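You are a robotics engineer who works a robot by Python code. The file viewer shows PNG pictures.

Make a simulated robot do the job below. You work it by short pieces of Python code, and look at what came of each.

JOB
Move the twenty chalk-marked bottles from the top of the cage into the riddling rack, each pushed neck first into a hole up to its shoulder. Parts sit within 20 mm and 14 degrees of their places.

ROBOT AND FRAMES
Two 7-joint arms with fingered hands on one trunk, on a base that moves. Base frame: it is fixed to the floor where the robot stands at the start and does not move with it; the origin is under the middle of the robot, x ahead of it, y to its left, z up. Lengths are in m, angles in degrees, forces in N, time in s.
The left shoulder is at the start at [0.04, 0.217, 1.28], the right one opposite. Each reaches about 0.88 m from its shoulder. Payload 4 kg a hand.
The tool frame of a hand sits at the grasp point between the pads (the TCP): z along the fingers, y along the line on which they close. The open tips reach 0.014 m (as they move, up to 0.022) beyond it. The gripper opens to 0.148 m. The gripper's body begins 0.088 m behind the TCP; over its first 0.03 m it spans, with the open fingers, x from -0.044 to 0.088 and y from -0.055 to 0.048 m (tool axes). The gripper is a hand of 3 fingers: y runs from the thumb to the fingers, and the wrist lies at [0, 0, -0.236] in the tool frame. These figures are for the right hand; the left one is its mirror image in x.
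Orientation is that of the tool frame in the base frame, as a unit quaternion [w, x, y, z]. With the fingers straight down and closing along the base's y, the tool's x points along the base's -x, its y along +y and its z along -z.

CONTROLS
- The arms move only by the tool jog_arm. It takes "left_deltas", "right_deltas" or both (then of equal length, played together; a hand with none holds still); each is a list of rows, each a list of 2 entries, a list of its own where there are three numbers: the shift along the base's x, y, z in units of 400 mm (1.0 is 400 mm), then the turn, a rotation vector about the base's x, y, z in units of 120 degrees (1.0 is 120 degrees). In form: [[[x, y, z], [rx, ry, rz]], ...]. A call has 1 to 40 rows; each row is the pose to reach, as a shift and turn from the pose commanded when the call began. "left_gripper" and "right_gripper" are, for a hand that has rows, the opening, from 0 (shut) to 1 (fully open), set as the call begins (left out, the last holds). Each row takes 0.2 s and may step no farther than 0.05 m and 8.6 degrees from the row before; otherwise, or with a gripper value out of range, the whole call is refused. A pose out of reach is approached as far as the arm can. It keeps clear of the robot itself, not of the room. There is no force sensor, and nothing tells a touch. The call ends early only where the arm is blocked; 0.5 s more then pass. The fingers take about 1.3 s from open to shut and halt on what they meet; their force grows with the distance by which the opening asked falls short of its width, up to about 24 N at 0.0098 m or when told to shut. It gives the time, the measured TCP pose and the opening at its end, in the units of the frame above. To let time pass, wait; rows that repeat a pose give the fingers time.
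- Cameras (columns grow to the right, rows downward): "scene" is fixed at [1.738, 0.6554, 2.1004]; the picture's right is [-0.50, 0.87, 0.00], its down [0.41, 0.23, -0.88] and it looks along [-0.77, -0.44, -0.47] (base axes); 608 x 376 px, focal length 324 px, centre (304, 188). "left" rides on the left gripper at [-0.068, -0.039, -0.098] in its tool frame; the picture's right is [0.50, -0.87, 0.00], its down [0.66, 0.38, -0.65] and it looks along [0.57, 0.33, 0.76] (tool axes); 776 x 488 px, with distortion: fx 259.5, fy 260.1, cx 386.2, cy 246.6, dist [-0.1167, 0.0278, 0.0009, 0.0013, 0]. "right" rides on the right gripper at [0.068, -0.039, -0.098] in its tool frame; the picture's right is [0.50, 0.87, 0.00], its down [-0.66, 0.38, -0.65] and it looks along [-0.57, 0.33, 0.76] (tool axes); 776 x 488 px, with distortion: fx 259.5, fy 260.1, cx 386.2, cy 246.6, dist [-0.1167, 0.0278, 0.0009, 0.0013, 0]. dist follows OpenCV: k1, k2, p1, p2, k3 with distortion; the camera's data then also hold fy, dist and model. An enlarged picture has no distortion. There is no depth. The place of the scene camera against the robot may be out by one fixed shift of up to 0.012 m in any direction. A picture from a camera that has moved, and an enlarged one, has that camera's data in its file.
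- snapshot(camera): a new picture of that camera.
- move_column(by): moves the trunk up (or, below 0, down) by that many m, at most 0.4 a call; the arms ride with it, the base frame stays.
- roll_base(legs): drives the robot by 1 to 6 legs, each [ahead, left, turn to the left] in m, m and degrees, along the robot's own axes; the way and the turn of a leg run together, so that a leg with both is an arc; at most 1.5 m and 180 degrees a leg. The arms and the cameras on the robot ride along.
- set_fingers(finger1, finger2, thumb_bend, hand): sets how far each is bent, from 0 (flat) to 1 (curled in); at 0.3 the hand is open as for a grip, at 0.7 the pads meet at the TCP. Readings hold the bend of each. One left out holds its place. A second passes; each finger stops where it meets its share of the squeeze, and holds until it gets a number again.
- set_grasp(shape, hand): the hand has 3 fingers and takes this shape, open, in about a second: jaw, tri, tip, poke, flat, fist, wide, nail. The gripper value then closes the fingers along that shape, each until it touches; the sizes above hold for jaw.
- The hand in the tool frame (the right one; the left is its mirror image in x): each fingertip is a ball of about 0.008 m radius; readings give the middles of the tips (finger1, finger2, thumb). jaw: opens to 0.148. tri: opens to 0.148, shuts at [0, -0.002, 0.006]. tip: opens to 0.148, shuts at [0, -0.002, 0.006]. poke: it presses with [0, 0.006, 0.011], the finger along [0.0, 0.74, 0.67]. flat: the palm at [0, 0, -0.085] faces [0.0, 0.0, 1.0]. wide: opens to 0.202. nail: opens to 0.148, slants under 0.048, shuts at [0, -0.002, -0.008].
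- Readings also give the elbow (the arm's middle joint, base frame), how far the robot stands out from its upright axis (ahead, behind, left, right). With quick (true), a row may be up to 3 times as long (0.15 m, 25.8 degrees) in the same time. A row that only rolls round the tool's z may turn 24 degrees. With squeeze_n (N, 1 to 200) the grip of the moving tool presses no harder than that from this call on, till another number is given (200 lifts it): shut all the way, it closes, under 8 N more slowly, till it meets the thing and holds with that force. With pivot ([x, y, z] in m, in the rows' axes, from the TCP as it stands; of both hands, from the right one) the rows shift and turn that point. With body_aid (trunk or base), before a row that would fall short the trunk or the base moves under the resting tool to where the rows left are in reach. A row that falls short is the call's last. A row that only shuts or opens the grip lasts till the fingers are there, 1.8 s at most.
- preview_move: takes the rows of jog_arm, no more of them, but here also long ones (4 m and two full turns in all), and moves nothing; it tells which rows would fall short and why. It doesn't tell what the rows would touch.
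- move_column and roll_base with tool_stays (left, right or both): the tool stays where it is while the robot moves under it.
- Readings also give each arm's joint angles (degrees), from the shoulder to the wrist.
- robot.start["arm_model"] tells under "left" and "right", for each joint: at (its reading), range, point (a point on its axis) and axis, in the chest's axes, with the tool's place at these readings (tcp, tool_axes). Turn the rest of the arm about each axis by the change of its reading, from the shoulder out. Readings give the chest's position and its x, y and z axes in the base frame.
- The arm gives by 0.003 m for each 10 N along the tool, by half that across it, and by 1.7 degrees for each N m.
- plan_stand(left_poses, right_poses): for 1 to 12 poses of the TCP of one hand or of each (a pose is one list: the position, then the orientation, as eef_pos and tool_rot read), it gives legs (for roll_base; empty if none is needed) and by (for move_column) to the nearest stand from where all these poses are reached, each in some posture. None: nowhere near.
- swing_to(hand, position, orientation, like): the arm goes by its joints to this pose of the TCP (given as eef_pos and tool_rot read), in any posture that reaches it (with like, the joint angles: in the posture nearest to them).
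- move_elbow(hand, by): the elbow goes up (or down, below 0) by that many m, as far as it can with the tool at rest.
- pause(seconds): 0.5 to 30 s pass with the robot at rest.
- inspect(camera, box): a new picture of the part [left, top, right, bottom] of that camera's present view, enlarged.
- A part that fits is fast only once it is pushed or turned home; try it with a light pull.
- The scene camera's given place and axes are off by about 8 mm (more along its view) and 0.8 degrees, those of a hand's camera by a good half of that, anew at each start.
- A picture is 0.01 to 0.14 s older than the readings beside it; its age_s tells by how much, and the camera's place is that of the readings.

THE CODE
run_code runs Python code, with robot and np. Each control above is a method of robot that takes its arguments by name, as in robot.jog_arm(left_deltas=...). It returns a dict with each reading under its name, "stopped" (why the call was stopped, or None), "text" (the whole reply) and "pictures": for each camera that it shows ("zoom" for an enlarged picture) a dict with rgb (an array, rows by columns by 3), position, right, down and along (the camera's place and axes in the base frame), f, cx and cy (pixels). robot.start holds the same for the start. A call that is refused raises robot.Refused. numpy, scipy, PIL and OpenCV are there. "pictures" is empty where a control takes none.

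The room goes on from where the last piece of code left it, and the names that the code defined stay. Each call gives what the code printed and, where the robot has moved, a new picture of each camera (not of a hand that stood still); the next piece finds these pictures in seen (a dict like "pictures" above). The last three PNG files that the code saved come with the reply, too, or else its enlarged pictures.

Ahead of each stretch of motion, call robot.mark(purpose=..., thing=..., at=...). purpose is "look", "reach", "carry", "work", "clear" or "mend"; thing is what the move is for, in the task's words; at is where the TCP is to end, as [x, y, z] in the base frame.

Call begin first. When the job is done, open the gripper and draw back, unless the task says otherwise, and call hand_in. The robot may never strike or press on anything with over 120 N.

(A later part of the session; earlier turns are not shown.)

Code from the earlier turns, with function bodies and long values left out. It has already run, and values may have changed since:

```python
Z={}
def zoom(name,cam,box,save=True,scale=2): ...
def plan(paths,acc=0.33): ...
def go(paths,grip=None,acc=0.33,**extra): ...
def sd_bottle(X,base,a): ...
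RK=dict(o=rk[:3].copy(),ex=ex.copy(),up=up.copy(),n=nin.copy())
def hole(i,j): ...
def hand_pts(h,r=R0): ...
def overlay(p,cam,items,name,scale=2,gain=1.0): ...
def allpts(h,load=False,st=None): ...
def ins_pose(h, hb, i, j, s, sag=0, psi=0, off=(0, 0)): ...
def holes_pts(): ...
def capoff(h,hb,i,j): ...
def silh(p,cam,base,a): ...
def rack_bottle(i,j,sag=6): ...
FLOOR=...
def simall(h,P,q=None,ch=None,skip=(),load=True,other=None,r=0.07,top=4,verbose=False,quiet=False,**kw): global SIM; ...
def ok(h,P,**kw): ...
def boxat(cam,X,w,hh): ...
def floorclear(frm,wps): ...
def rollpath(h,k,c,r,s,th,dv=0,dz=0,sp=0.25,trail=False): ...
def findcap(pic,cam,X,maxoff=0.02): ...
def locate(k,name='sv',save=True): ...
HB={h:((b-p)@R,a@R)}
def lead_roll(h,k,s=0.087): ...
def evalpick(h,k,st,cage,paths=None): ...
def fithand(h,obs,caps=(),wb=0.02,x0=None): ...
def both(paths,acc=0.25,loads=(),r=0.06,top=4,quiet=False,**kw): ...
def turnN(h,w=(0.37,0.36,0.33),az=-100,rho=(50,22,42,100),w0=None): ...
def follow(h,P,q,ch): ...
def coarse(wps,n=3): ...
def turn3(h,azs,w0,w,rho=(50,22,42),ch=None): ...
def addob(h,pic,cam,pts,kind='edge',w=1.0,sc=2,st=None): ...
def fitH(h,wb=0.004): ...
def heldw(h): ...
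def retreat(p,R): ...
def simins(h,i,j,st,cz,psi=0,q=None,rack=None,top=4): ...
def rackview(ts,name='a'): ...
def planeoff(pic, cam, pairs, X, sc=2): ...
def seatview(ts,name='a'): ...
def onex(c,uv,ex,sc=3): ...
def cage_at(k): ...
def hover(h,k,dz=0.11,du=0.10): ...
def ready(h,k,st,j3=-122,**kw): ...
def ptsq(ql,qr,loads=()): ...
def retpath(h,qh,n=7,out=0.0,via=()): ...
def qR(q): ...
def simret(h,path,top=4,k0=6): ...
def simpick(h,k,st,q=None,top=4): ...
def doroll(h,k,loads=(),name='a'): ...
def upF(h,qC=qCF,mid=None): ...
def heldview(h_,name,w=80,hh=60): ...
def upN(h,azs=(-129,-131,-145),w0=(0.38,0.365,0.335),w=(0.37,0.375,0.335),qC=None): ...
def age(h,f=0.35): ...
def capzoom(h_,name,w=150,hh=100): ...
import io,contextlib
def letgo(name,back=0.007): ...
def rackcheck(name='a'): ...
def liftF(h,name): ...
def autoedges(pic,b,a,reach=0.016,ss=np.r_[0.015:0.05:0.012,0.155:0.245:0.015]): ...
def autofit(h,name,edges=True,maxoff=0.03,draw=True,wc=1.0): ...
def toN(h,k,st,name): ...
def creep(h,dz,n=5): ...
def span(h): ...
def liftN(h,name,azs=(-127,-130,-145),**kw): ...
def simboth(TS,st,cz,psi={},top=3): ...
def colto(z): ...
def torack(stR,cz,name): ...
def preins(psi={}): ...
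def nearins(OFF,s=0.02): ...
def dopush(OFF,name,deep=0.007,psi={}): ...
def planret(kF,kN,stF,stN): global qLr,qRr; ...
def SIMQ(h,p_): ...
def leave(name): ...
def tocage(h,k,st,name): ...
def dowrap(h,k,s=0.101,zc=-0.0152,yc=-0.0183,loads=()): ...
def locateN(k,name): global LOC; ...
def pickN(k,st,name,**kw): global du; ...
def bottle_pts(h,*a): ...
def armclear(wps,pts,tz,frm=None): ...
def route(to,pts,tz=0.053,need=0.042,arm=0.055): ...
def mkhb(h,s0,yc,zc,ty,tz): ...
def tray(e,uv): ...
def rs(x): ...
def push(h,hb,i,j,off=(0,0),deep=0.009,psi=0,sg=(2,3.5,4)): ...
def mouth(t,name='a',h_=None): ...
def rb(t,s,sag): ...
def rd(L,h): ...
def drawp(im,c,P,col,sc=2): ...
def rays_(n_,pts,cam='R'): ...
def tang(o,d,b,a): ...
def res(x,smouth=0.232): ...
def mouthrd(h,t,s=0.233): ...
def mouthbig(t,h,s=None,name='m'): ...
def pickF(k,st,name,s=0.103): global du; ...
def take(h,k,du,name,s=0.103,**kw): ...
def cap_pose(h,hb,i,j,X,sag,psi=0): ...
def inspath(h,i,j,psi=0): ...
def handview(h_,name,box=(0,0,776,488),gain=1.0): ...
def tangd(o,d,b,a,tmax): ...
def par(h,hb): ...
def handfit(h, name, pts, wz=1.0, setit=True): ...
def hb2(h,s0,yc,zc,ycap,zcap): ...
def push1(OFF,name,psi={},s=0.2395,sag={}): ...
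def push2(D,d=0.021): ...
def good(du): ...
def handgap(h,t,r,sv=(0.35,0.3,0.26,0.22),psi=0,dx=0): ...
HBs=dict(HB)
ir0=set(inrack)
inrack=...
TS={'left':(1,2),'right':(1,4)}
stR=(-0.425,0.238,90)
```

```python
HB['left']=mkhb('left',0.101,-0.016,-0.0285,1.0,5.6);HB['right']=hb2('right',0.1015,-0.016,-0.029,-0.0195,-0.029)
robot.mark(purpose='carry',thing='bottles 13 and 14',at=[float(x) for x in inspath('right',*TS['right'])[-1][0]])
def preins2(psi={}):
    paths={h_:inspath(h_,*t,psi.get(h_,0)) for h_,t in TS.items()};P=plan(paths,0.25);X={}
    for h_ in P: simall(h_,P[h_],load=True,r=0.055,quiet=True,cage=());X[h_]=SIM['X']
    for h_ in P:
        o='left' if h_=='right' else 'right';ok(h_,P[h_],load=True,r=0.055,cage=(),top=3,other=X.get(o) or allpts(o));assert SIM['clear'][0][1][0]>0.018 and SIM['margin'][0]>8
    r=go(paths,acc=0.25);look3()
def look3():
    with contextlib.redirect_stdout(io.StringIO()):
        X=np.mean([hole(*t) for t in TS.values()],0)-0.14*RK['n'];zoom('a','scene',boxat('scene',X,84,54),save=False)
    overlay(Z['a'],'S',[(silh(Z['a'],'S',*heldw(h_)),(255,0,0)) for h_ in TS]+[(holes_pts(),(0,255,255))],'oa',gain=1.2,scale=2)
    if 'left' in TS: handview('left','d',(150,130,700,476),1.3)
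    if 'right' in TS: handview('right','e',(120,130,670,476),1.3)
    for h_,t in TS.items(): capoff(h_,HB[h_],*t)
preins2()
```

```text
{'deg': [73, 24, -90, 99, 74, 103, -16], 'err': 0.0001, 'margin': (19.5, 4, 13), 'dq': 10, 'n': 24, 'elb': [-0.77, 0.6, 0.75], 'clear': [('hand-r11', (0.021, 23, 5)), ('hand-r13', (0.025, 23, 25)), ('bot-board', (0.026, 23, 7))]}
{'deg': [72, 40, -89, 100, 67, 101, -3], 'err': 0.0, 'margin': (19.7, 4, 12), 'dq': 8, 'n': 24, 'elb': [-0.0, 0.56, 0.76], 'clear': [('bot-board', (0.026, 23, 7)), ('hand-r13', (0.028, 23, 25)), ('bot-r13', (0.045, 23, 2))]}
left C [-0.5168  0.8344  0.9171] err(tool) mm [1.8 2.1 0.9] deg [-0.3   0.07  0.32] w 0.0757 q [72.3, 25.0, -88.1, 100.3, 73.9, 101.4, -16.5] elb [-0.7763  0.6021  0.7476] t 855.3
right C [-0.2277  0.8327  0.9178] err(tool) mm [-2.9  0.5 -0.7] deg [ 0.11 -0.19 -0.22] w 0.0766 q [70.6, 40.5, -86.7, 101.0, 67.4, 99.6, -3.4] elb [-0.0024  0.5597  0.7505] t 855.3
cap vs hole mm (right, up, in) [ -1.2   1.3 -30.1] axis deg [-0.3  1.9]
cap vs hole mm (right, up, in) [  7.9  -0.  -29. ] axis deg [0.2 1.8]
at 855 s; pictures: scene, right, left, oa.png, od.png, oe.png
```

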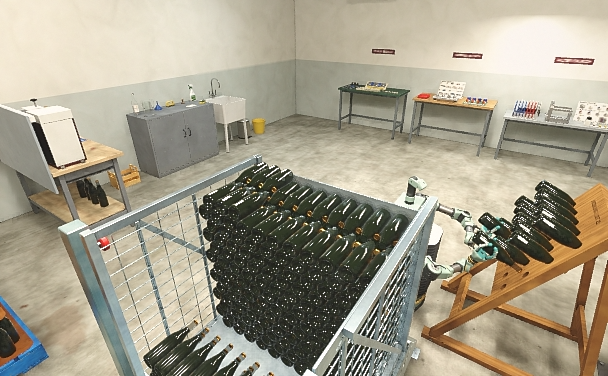

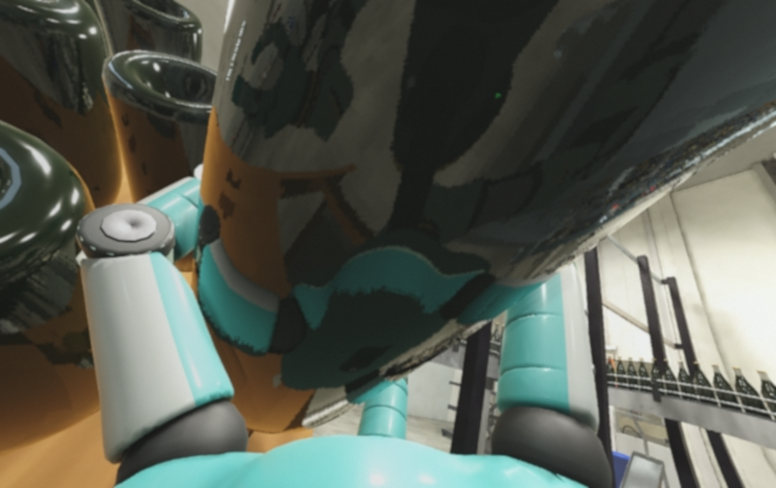

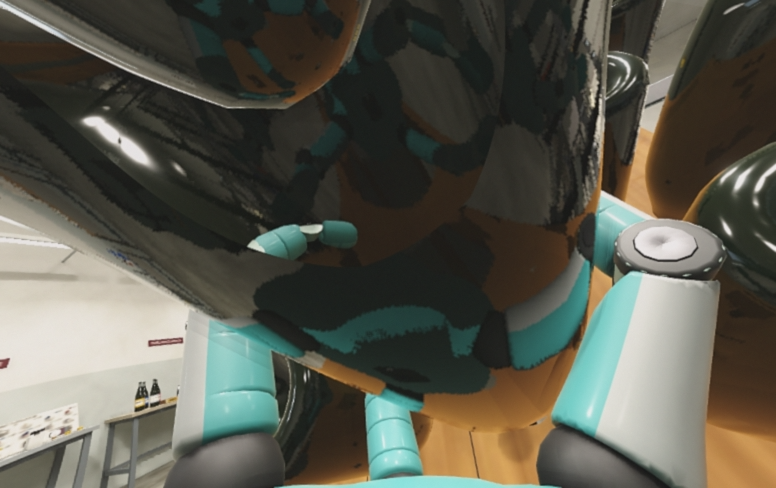

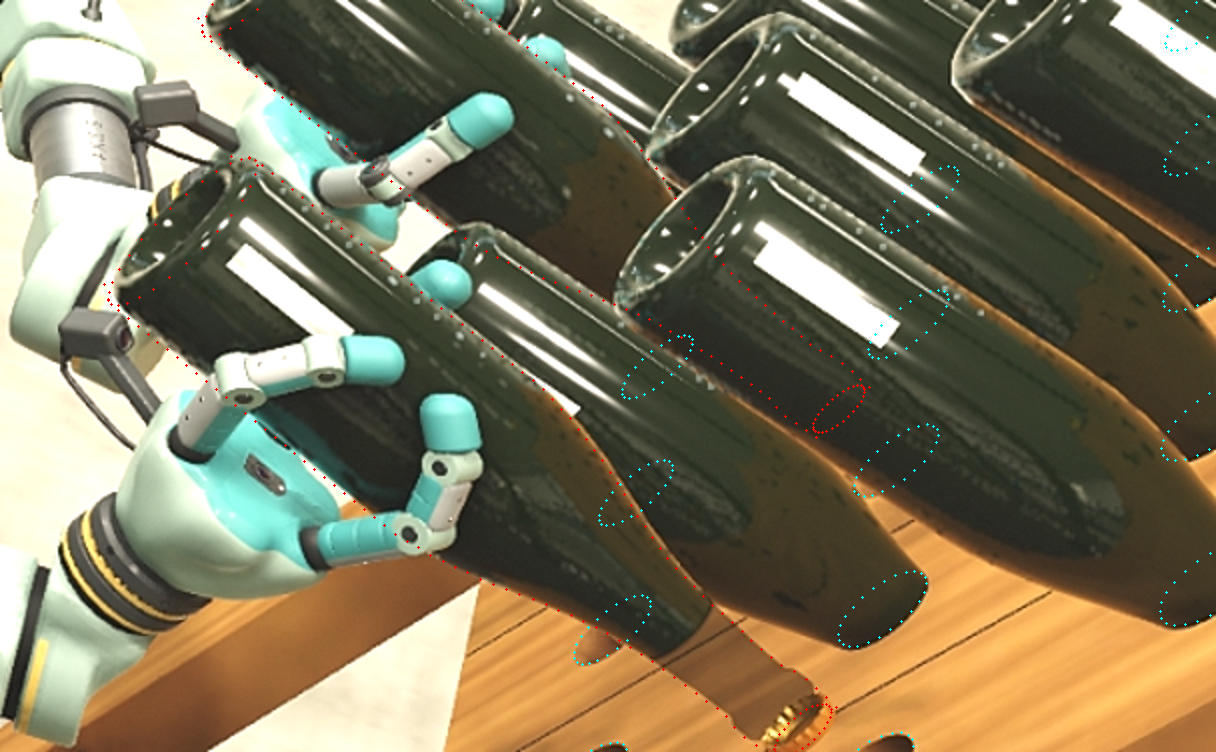

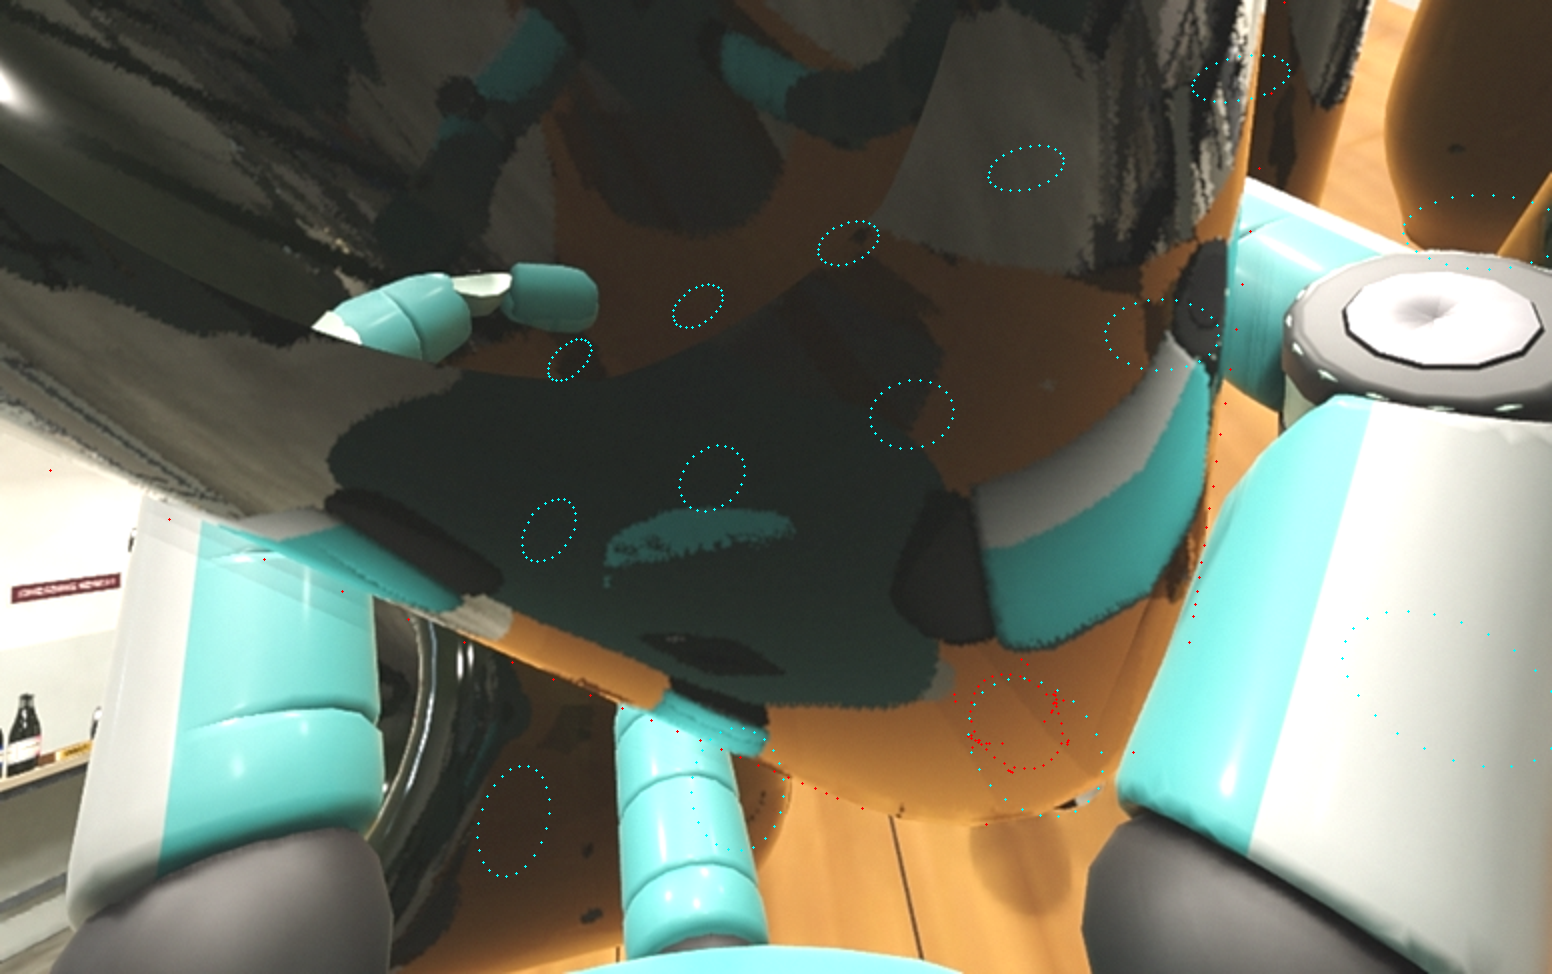

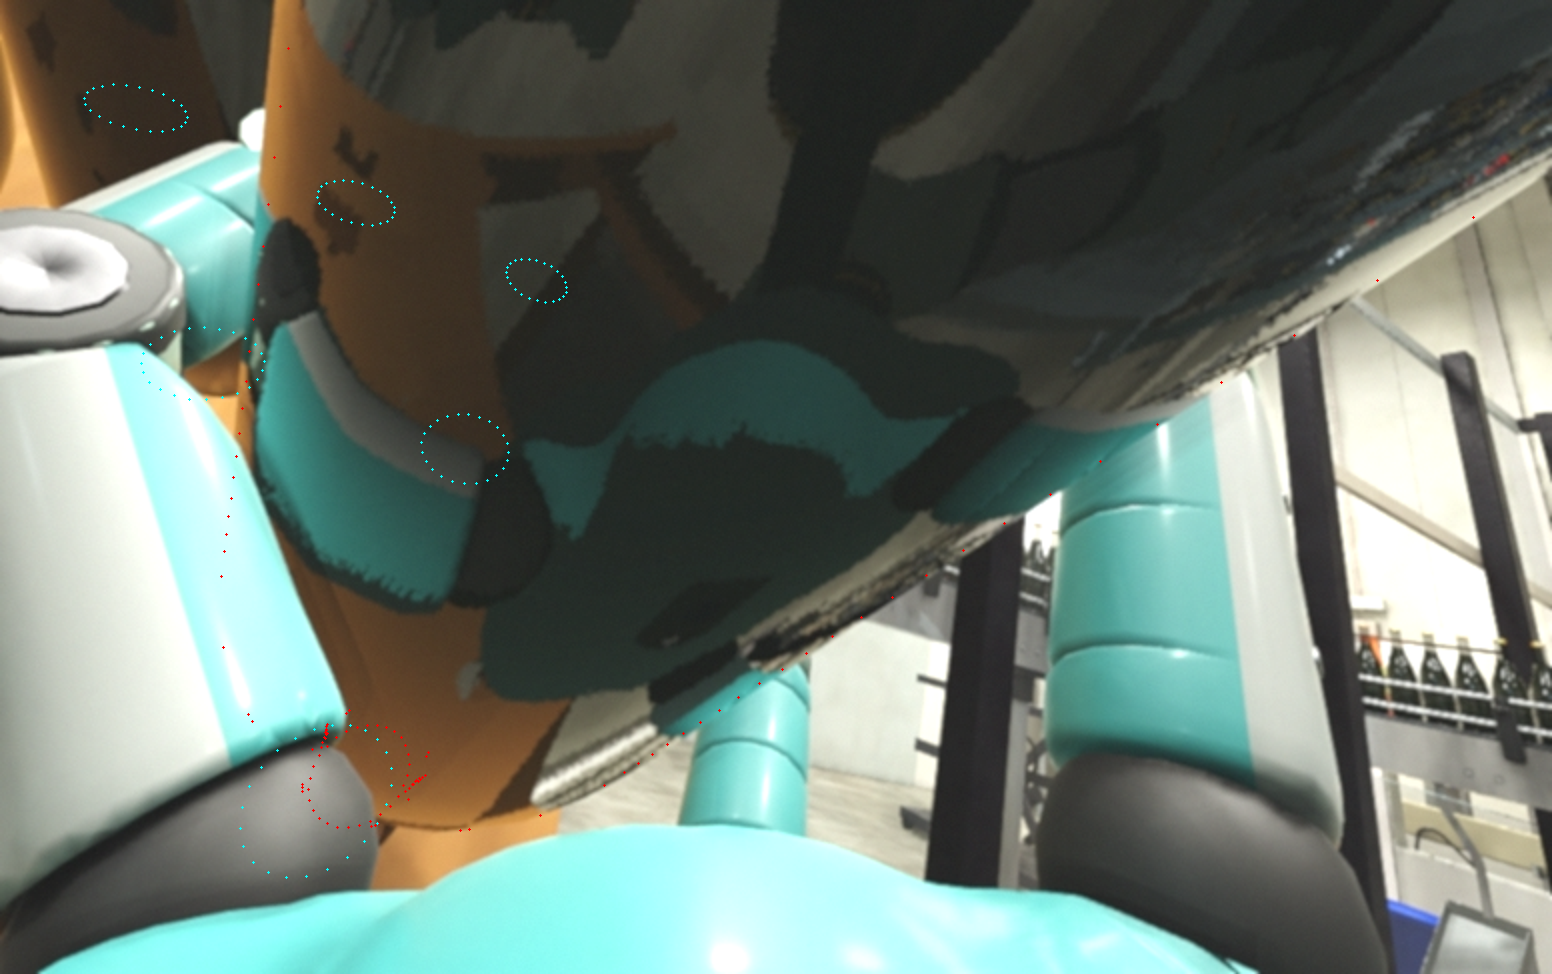

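```python
pl=[(0,425),(143,490),(375,597),(500,650),(615,702),(720,742),(800,775),(890,812),(960,824),(1030,816),(1085,790),(1120,745),(1200,560),(1214,430),(1224,370),(1246,178),(1264,10)]
pr=[(273,10),(263,108),(257,200),(240,370),(234,425),(1550,180),(1420,268),(1290,340),(1060,487),(960,550),(810,650),(695,728),(610,780),(540,808),(460,829),(390,824)]
a1=handfit('left','d',pl,0.3,False);a2=handfit('right','e',pr,1,False)
with contextlib.redirect_stdout(io.StringIO()):
    capzoom('left','b',230,150);capzoom('right','c',230,150)
    zoom('a','scene',boxat('scene',hole(1,4)-0.05*RK['n'],50,34),save=False)
overlay(Z['a'],'S',[(silh(Z['a'],'S',*heldw('right')),(255,0,0)),(holes_pts(),(0,255,255))],'oa',gain=1.3,scale=2)
```

```text
left was [ 0.101  -0.016  -0.0285  0.9951  5.5726] cap [ 0.2149 -0.0122 -0.0075] 
  now [ 0.1002 -0.0158 -0.0278  1.0192  5.5574] cap [ 0.2157 -0.012  -0.007 ] res [-0.5 -0.3  0.4  0.3  0.8 -0.3 -0.8 -0.5  0.6  1.2  0.8 -2.6  0.8  0.1  0.4 -0.1 -0.4 -0.4  0.1  0.1]
right was [ 0.1015 -0.016  -0.029  -0.9305  0.    ] cap [-0.2155 -0.0195 -0.029 ] 
  now [ 0.1021 -0.0166 -0.0293 -0.7376  0.5309] cap [-0.2148 -0.0194 -0.0273] res [ 0.3  0.3 -0.2 -0.2 -0.1  0.4  0.9 -0.3 -0.5 -0.7 -0.1  1.   0.5 -1.7  0.5  0.   0.3  0.9 -0.4]
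at 855 s; pictures: ob.png, oc.png, oa.png
```

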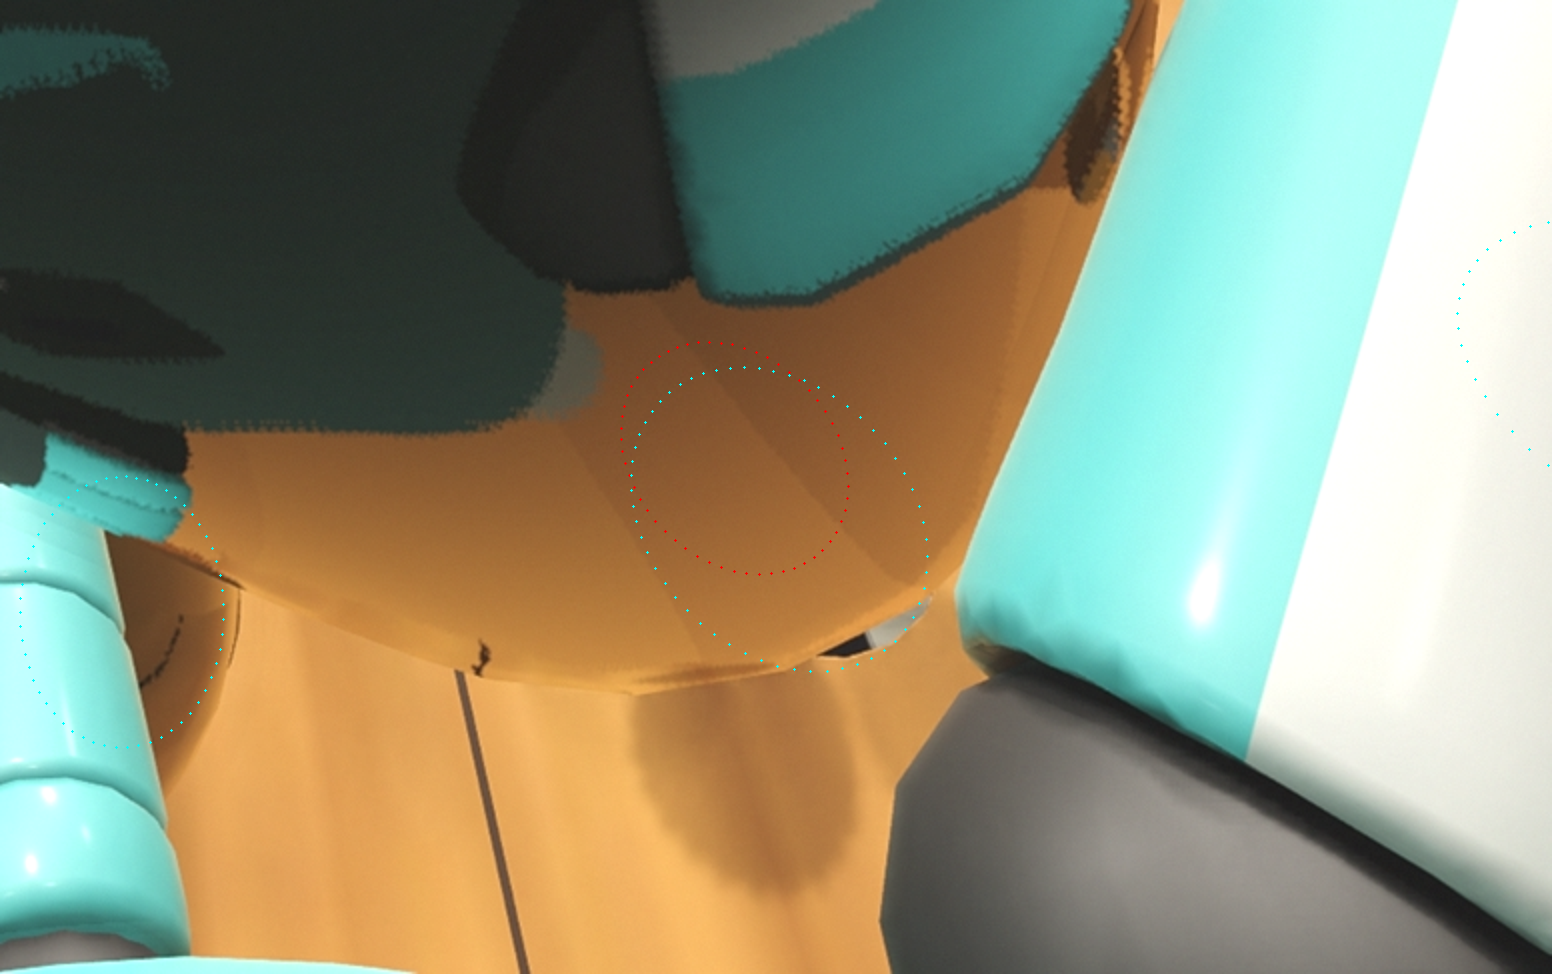

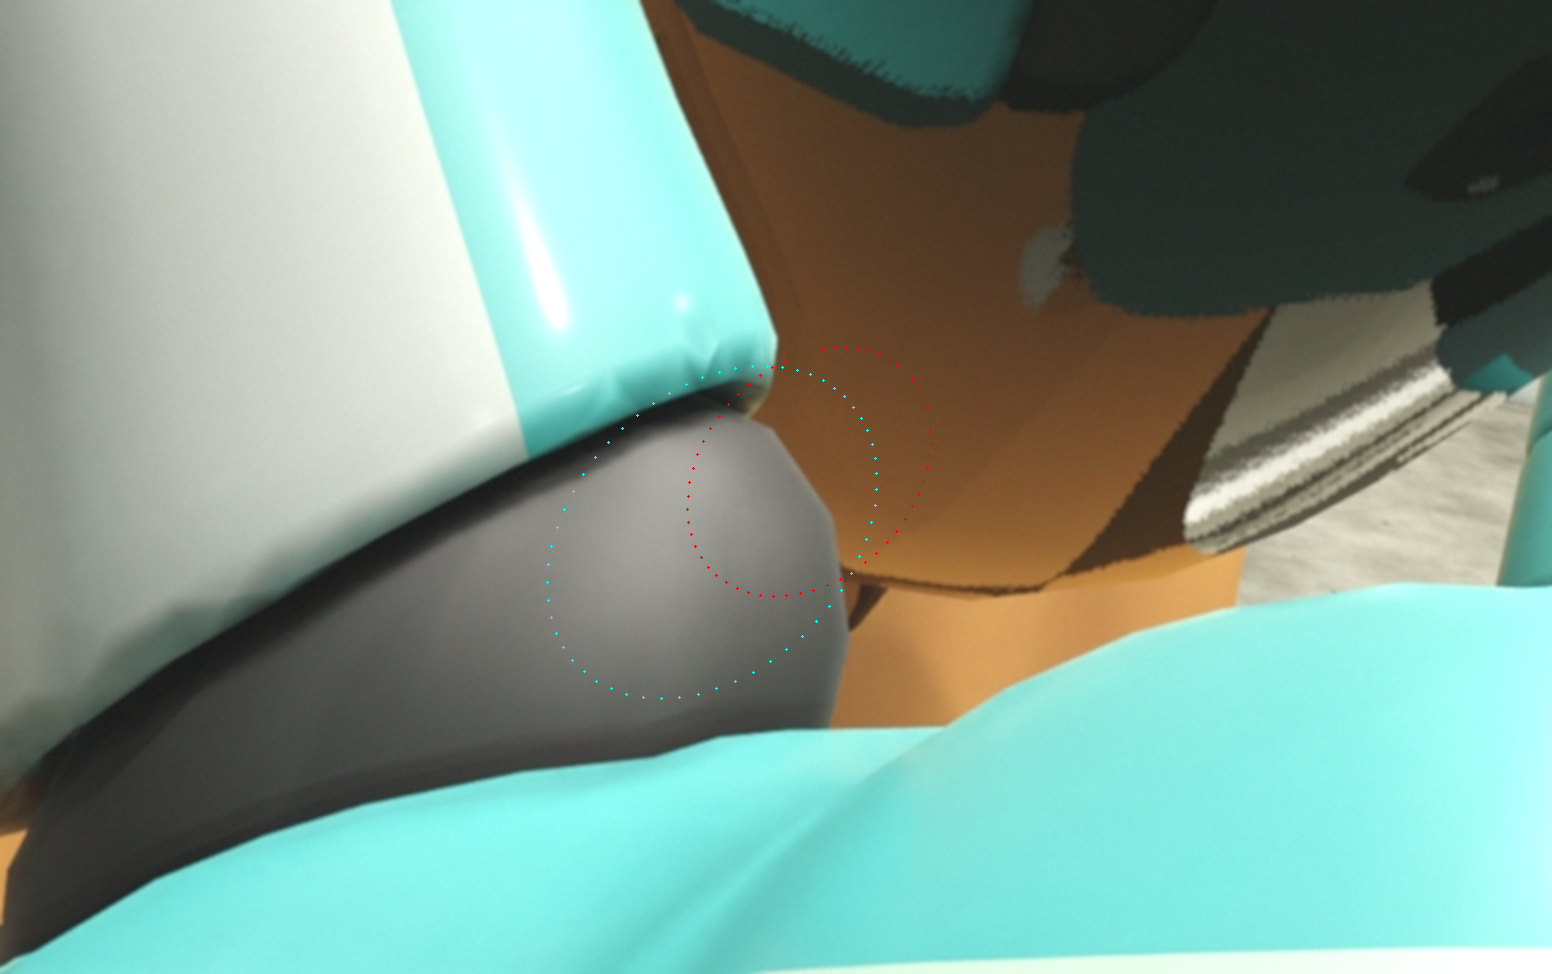

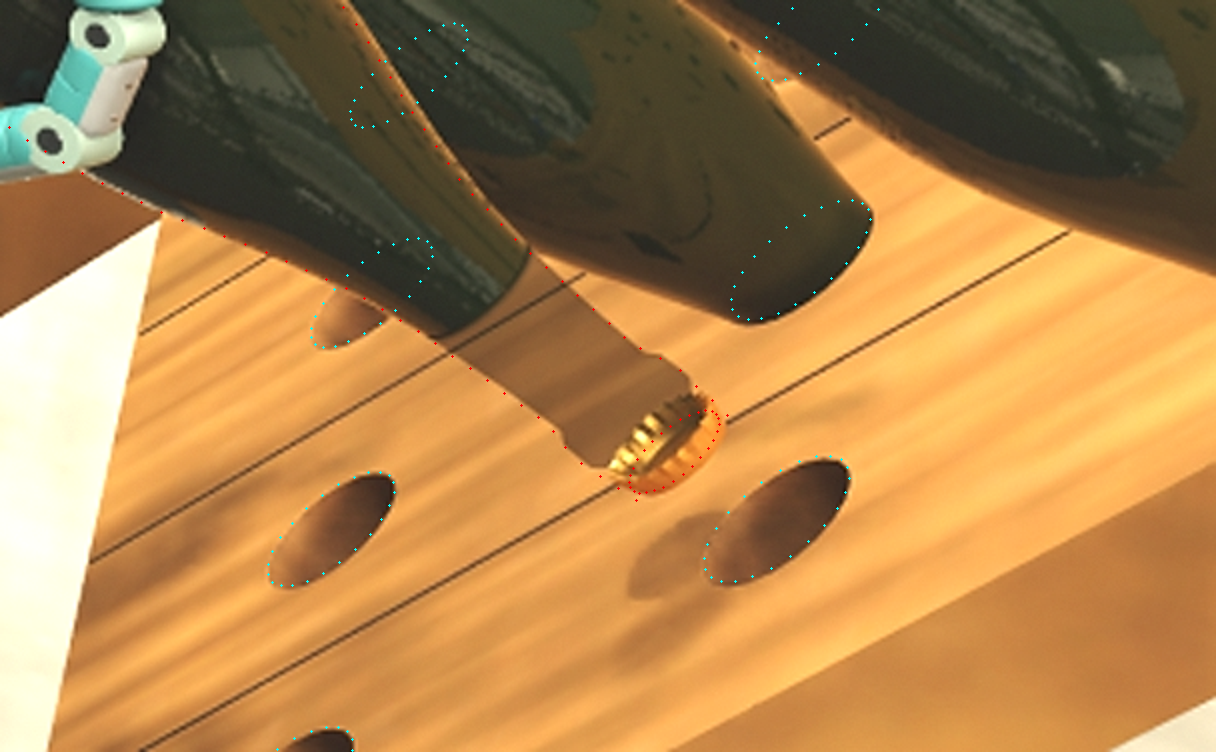

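```python
HB['left']=a1;HB['right']=hb2('right',0.1015,-0.0166,-0.0293,-0.0194,-0.0287)
OFF={'left':(0.0022,0.0005),'right':(0.0056,0.002)}
push1(OFF,'bottles 13 and 14',sag={'left':3})
mouthbig(TS['right'],'right')
```

```text
{'deg': [73, 14, -94, 66, 72, 102, 8], 'err': 0.0, 'margin': (37.5, 2, 10), 'dq': 4, 'n': 11, 'elb': [-0.71, 0.62, 0.74], 'clear': [('hand-r13', (0.009, 3, 25)), ('hand-r11', (0.018, 9, 15)), ('hand-board', (0.063, 10, 5))]}
{'deg': [71, 27, -91, 65, 63, 103, 18], 'err': 0.0, 'margin': (45.9, 4, 0), 'dq': 5, 'n': 11, 'elb': [-0.08, 0.6, 0.74], 'clear': [('hand-r13', (0.018, 5, 25)), ('hand-board', (0.061, 10, 15)), ('hand-r24', (0.061, 4, 20))]}
left C [-0.5155  0.9246  0.8622] err(tool) mm [ 1.   3.2 -0.2] deg [-0.16  0.28  0.11] w 0.0757 q [72.8, 15.7, -93.7, 69.4, 71.8, 101.5, 6.5] elb [-0.7197  0.6127  0.7434] t 858.7
right C [-0.2298  0.9254  0.8653] err(tool) mm [-3.4 -0.8 -0.5] deg [ 0.08 -0.31  0.01] w 0.0766 q [71.1, 27.8, -90.9, 67.5, 63.0, 102.9, 17.1] elb [-0.0731  0.5969  0.7422] t 858.7
step vs mouth mm [ 1.5 -1.4 -7.5] axis [0.22 2.79]
step vs mouth mm [ 3.8  1.7 -6.1] axis [-0.23  3.38]
at 859 s; pictures: scene, right, left, m.png
```

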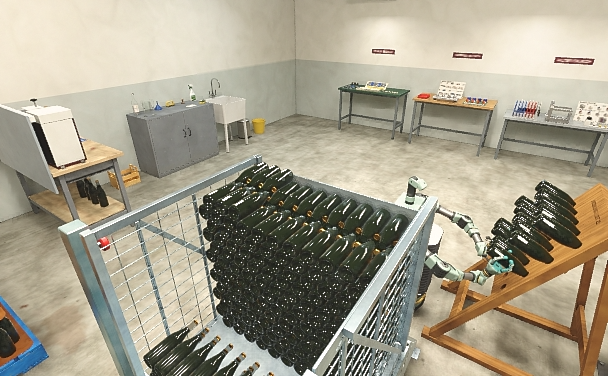

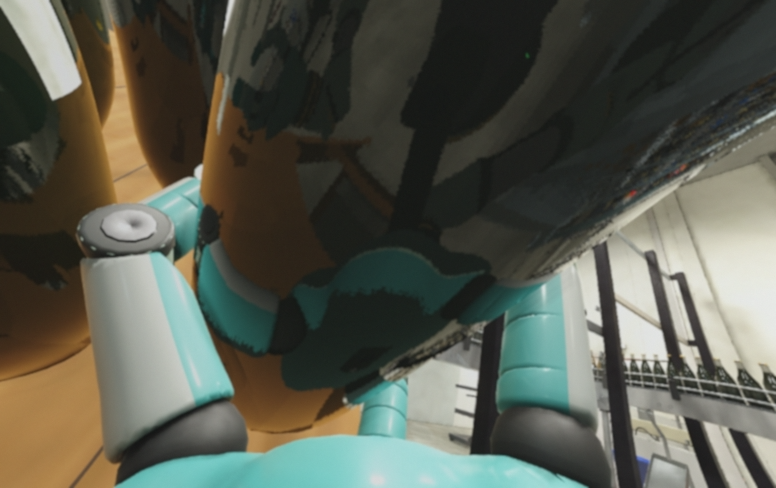

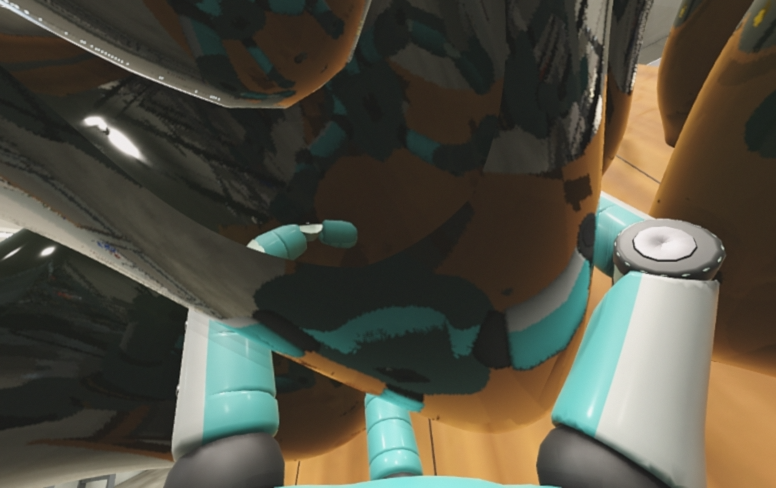

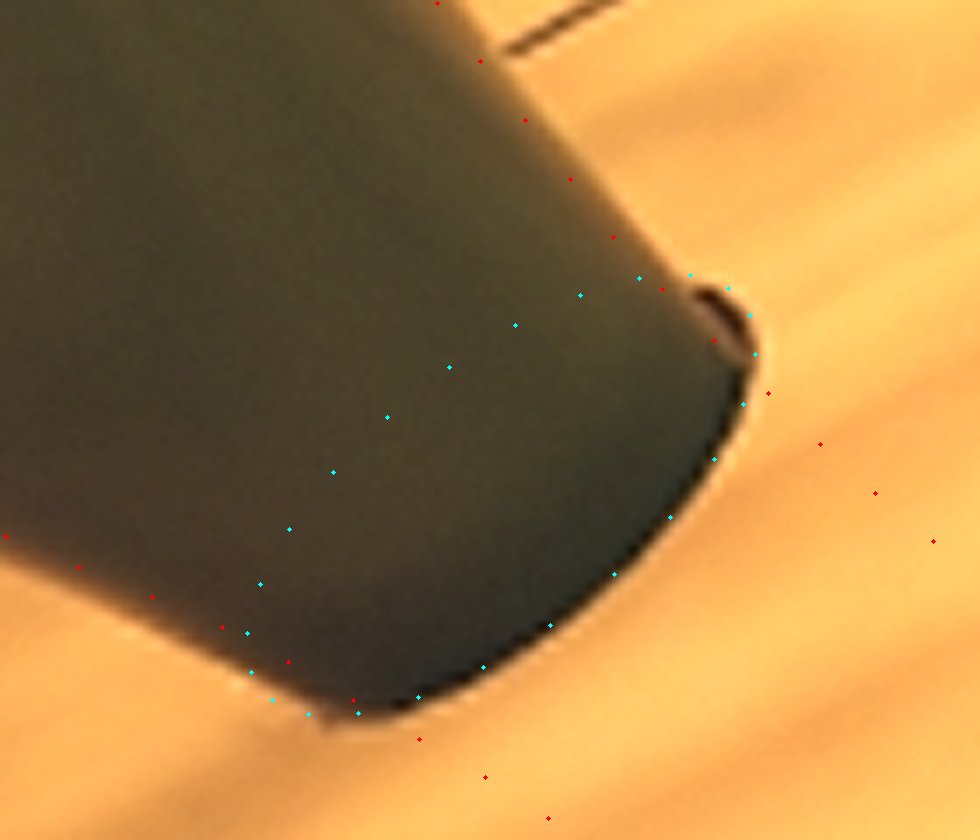

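```python
push2({'left':(0,-0.0006),'right':(-0.0005,0)})
```

```text
left C [-0.5098  0.9329  0.8633] err(tool) mm [-13.5  -3.    4.7] deg [ 0.08  1.04 -1.09] w 0.0749 q [73.0, 13.8, -94.1, 64.6, 73.8, 99.4, 11.3] elb [-0.7051  0.6138  0.7435] t 860.1
right C [-0.2305  0.9367  0.8601] err(tool) mm [ 5.1 -0.9  1.1] deg [ 0.31 -0.31  0.29] w 0.0768 q [71.0, 24.4, -91.7, 59.2, 63.5, 102.4, 22.4] elb [-0.0911  0.601   0.7351] t 860.1
cap vs hole mm (right, up, in) [11.9  4.9 82.4] axis deg [1.4 2. ]
cap vs hole mm (right, up, in) [ 1.9  7.7 90. ] axis deg [-0.5  3.4]
[-0.4125, 0.2615, 0.8498] [-0.4116, 0.27, 0.85]
at 861 s; pictures: scene, right, left, oa.png
```

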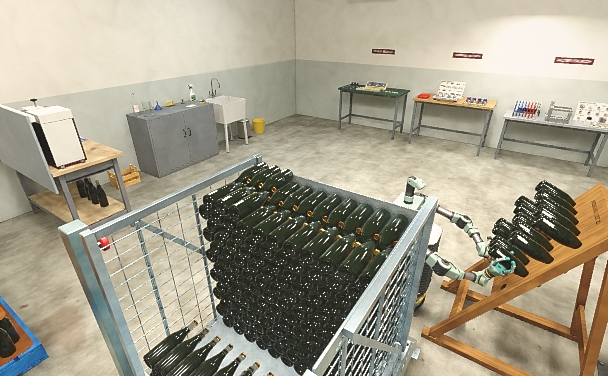

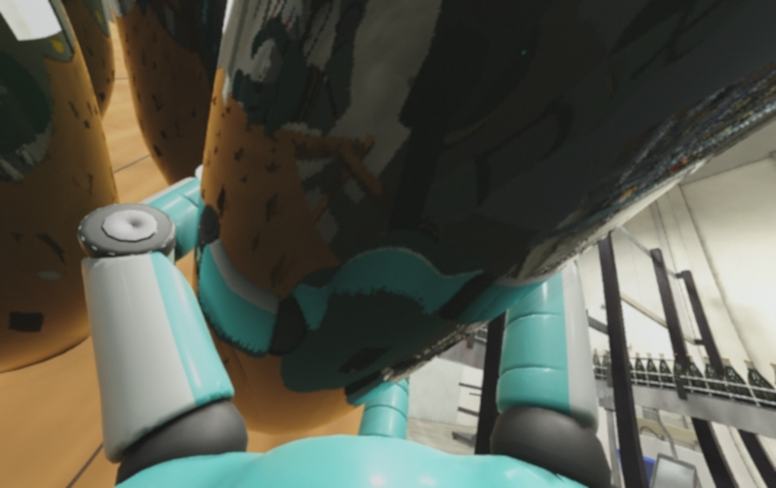

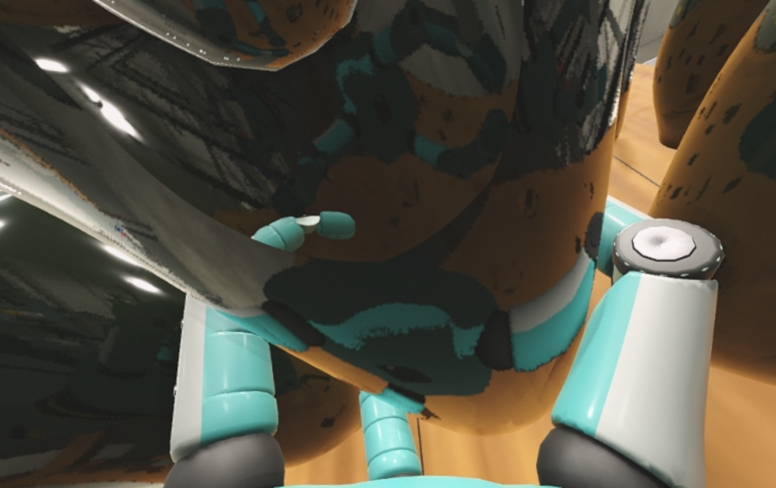

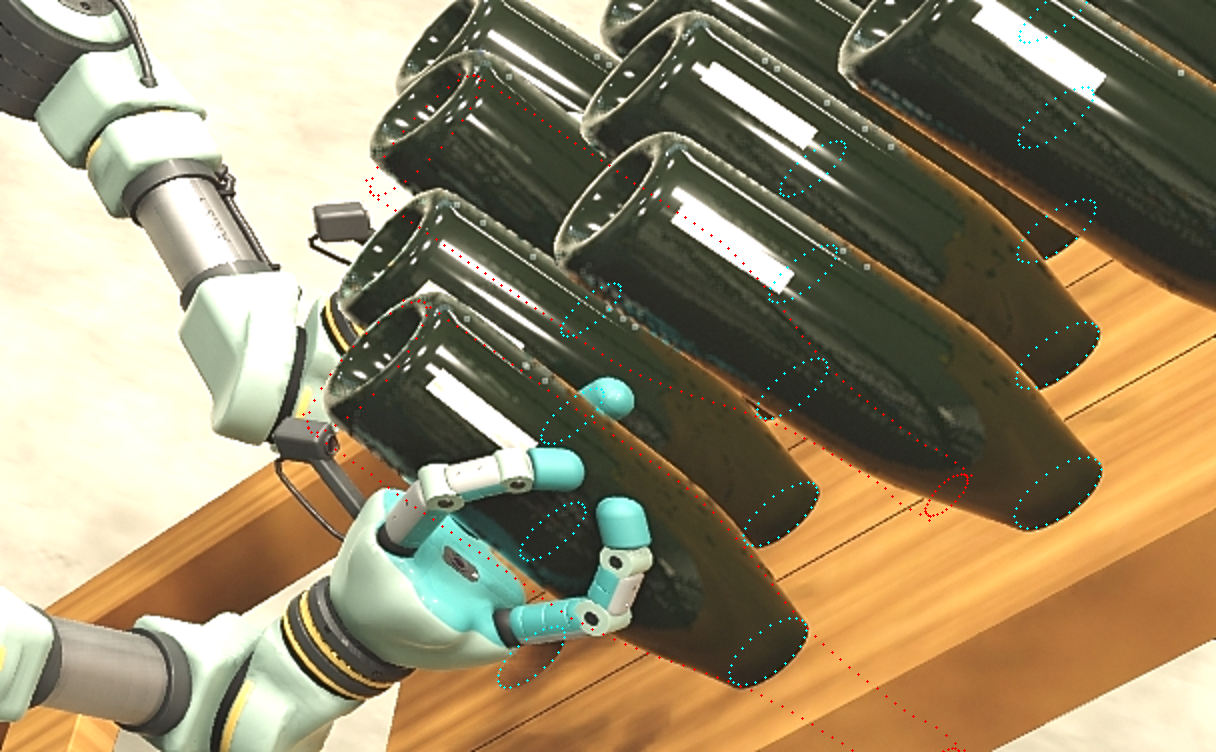

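```python
handview('left','d',(150,130,700,476),1.5);handview('left','e',(500,100,776,470),1.8)
with contextlib.redirect_stdout(io.StringIO()): zoom('c','left',[230,330,500,488],save=False)
overlay(Z['c'],'L',[(holes_pts(),(0,255,255))],'oc',gain=1.8,scale=2)
```

```text
at 867 s; pictures: od.png, oe.png, oc.png
```

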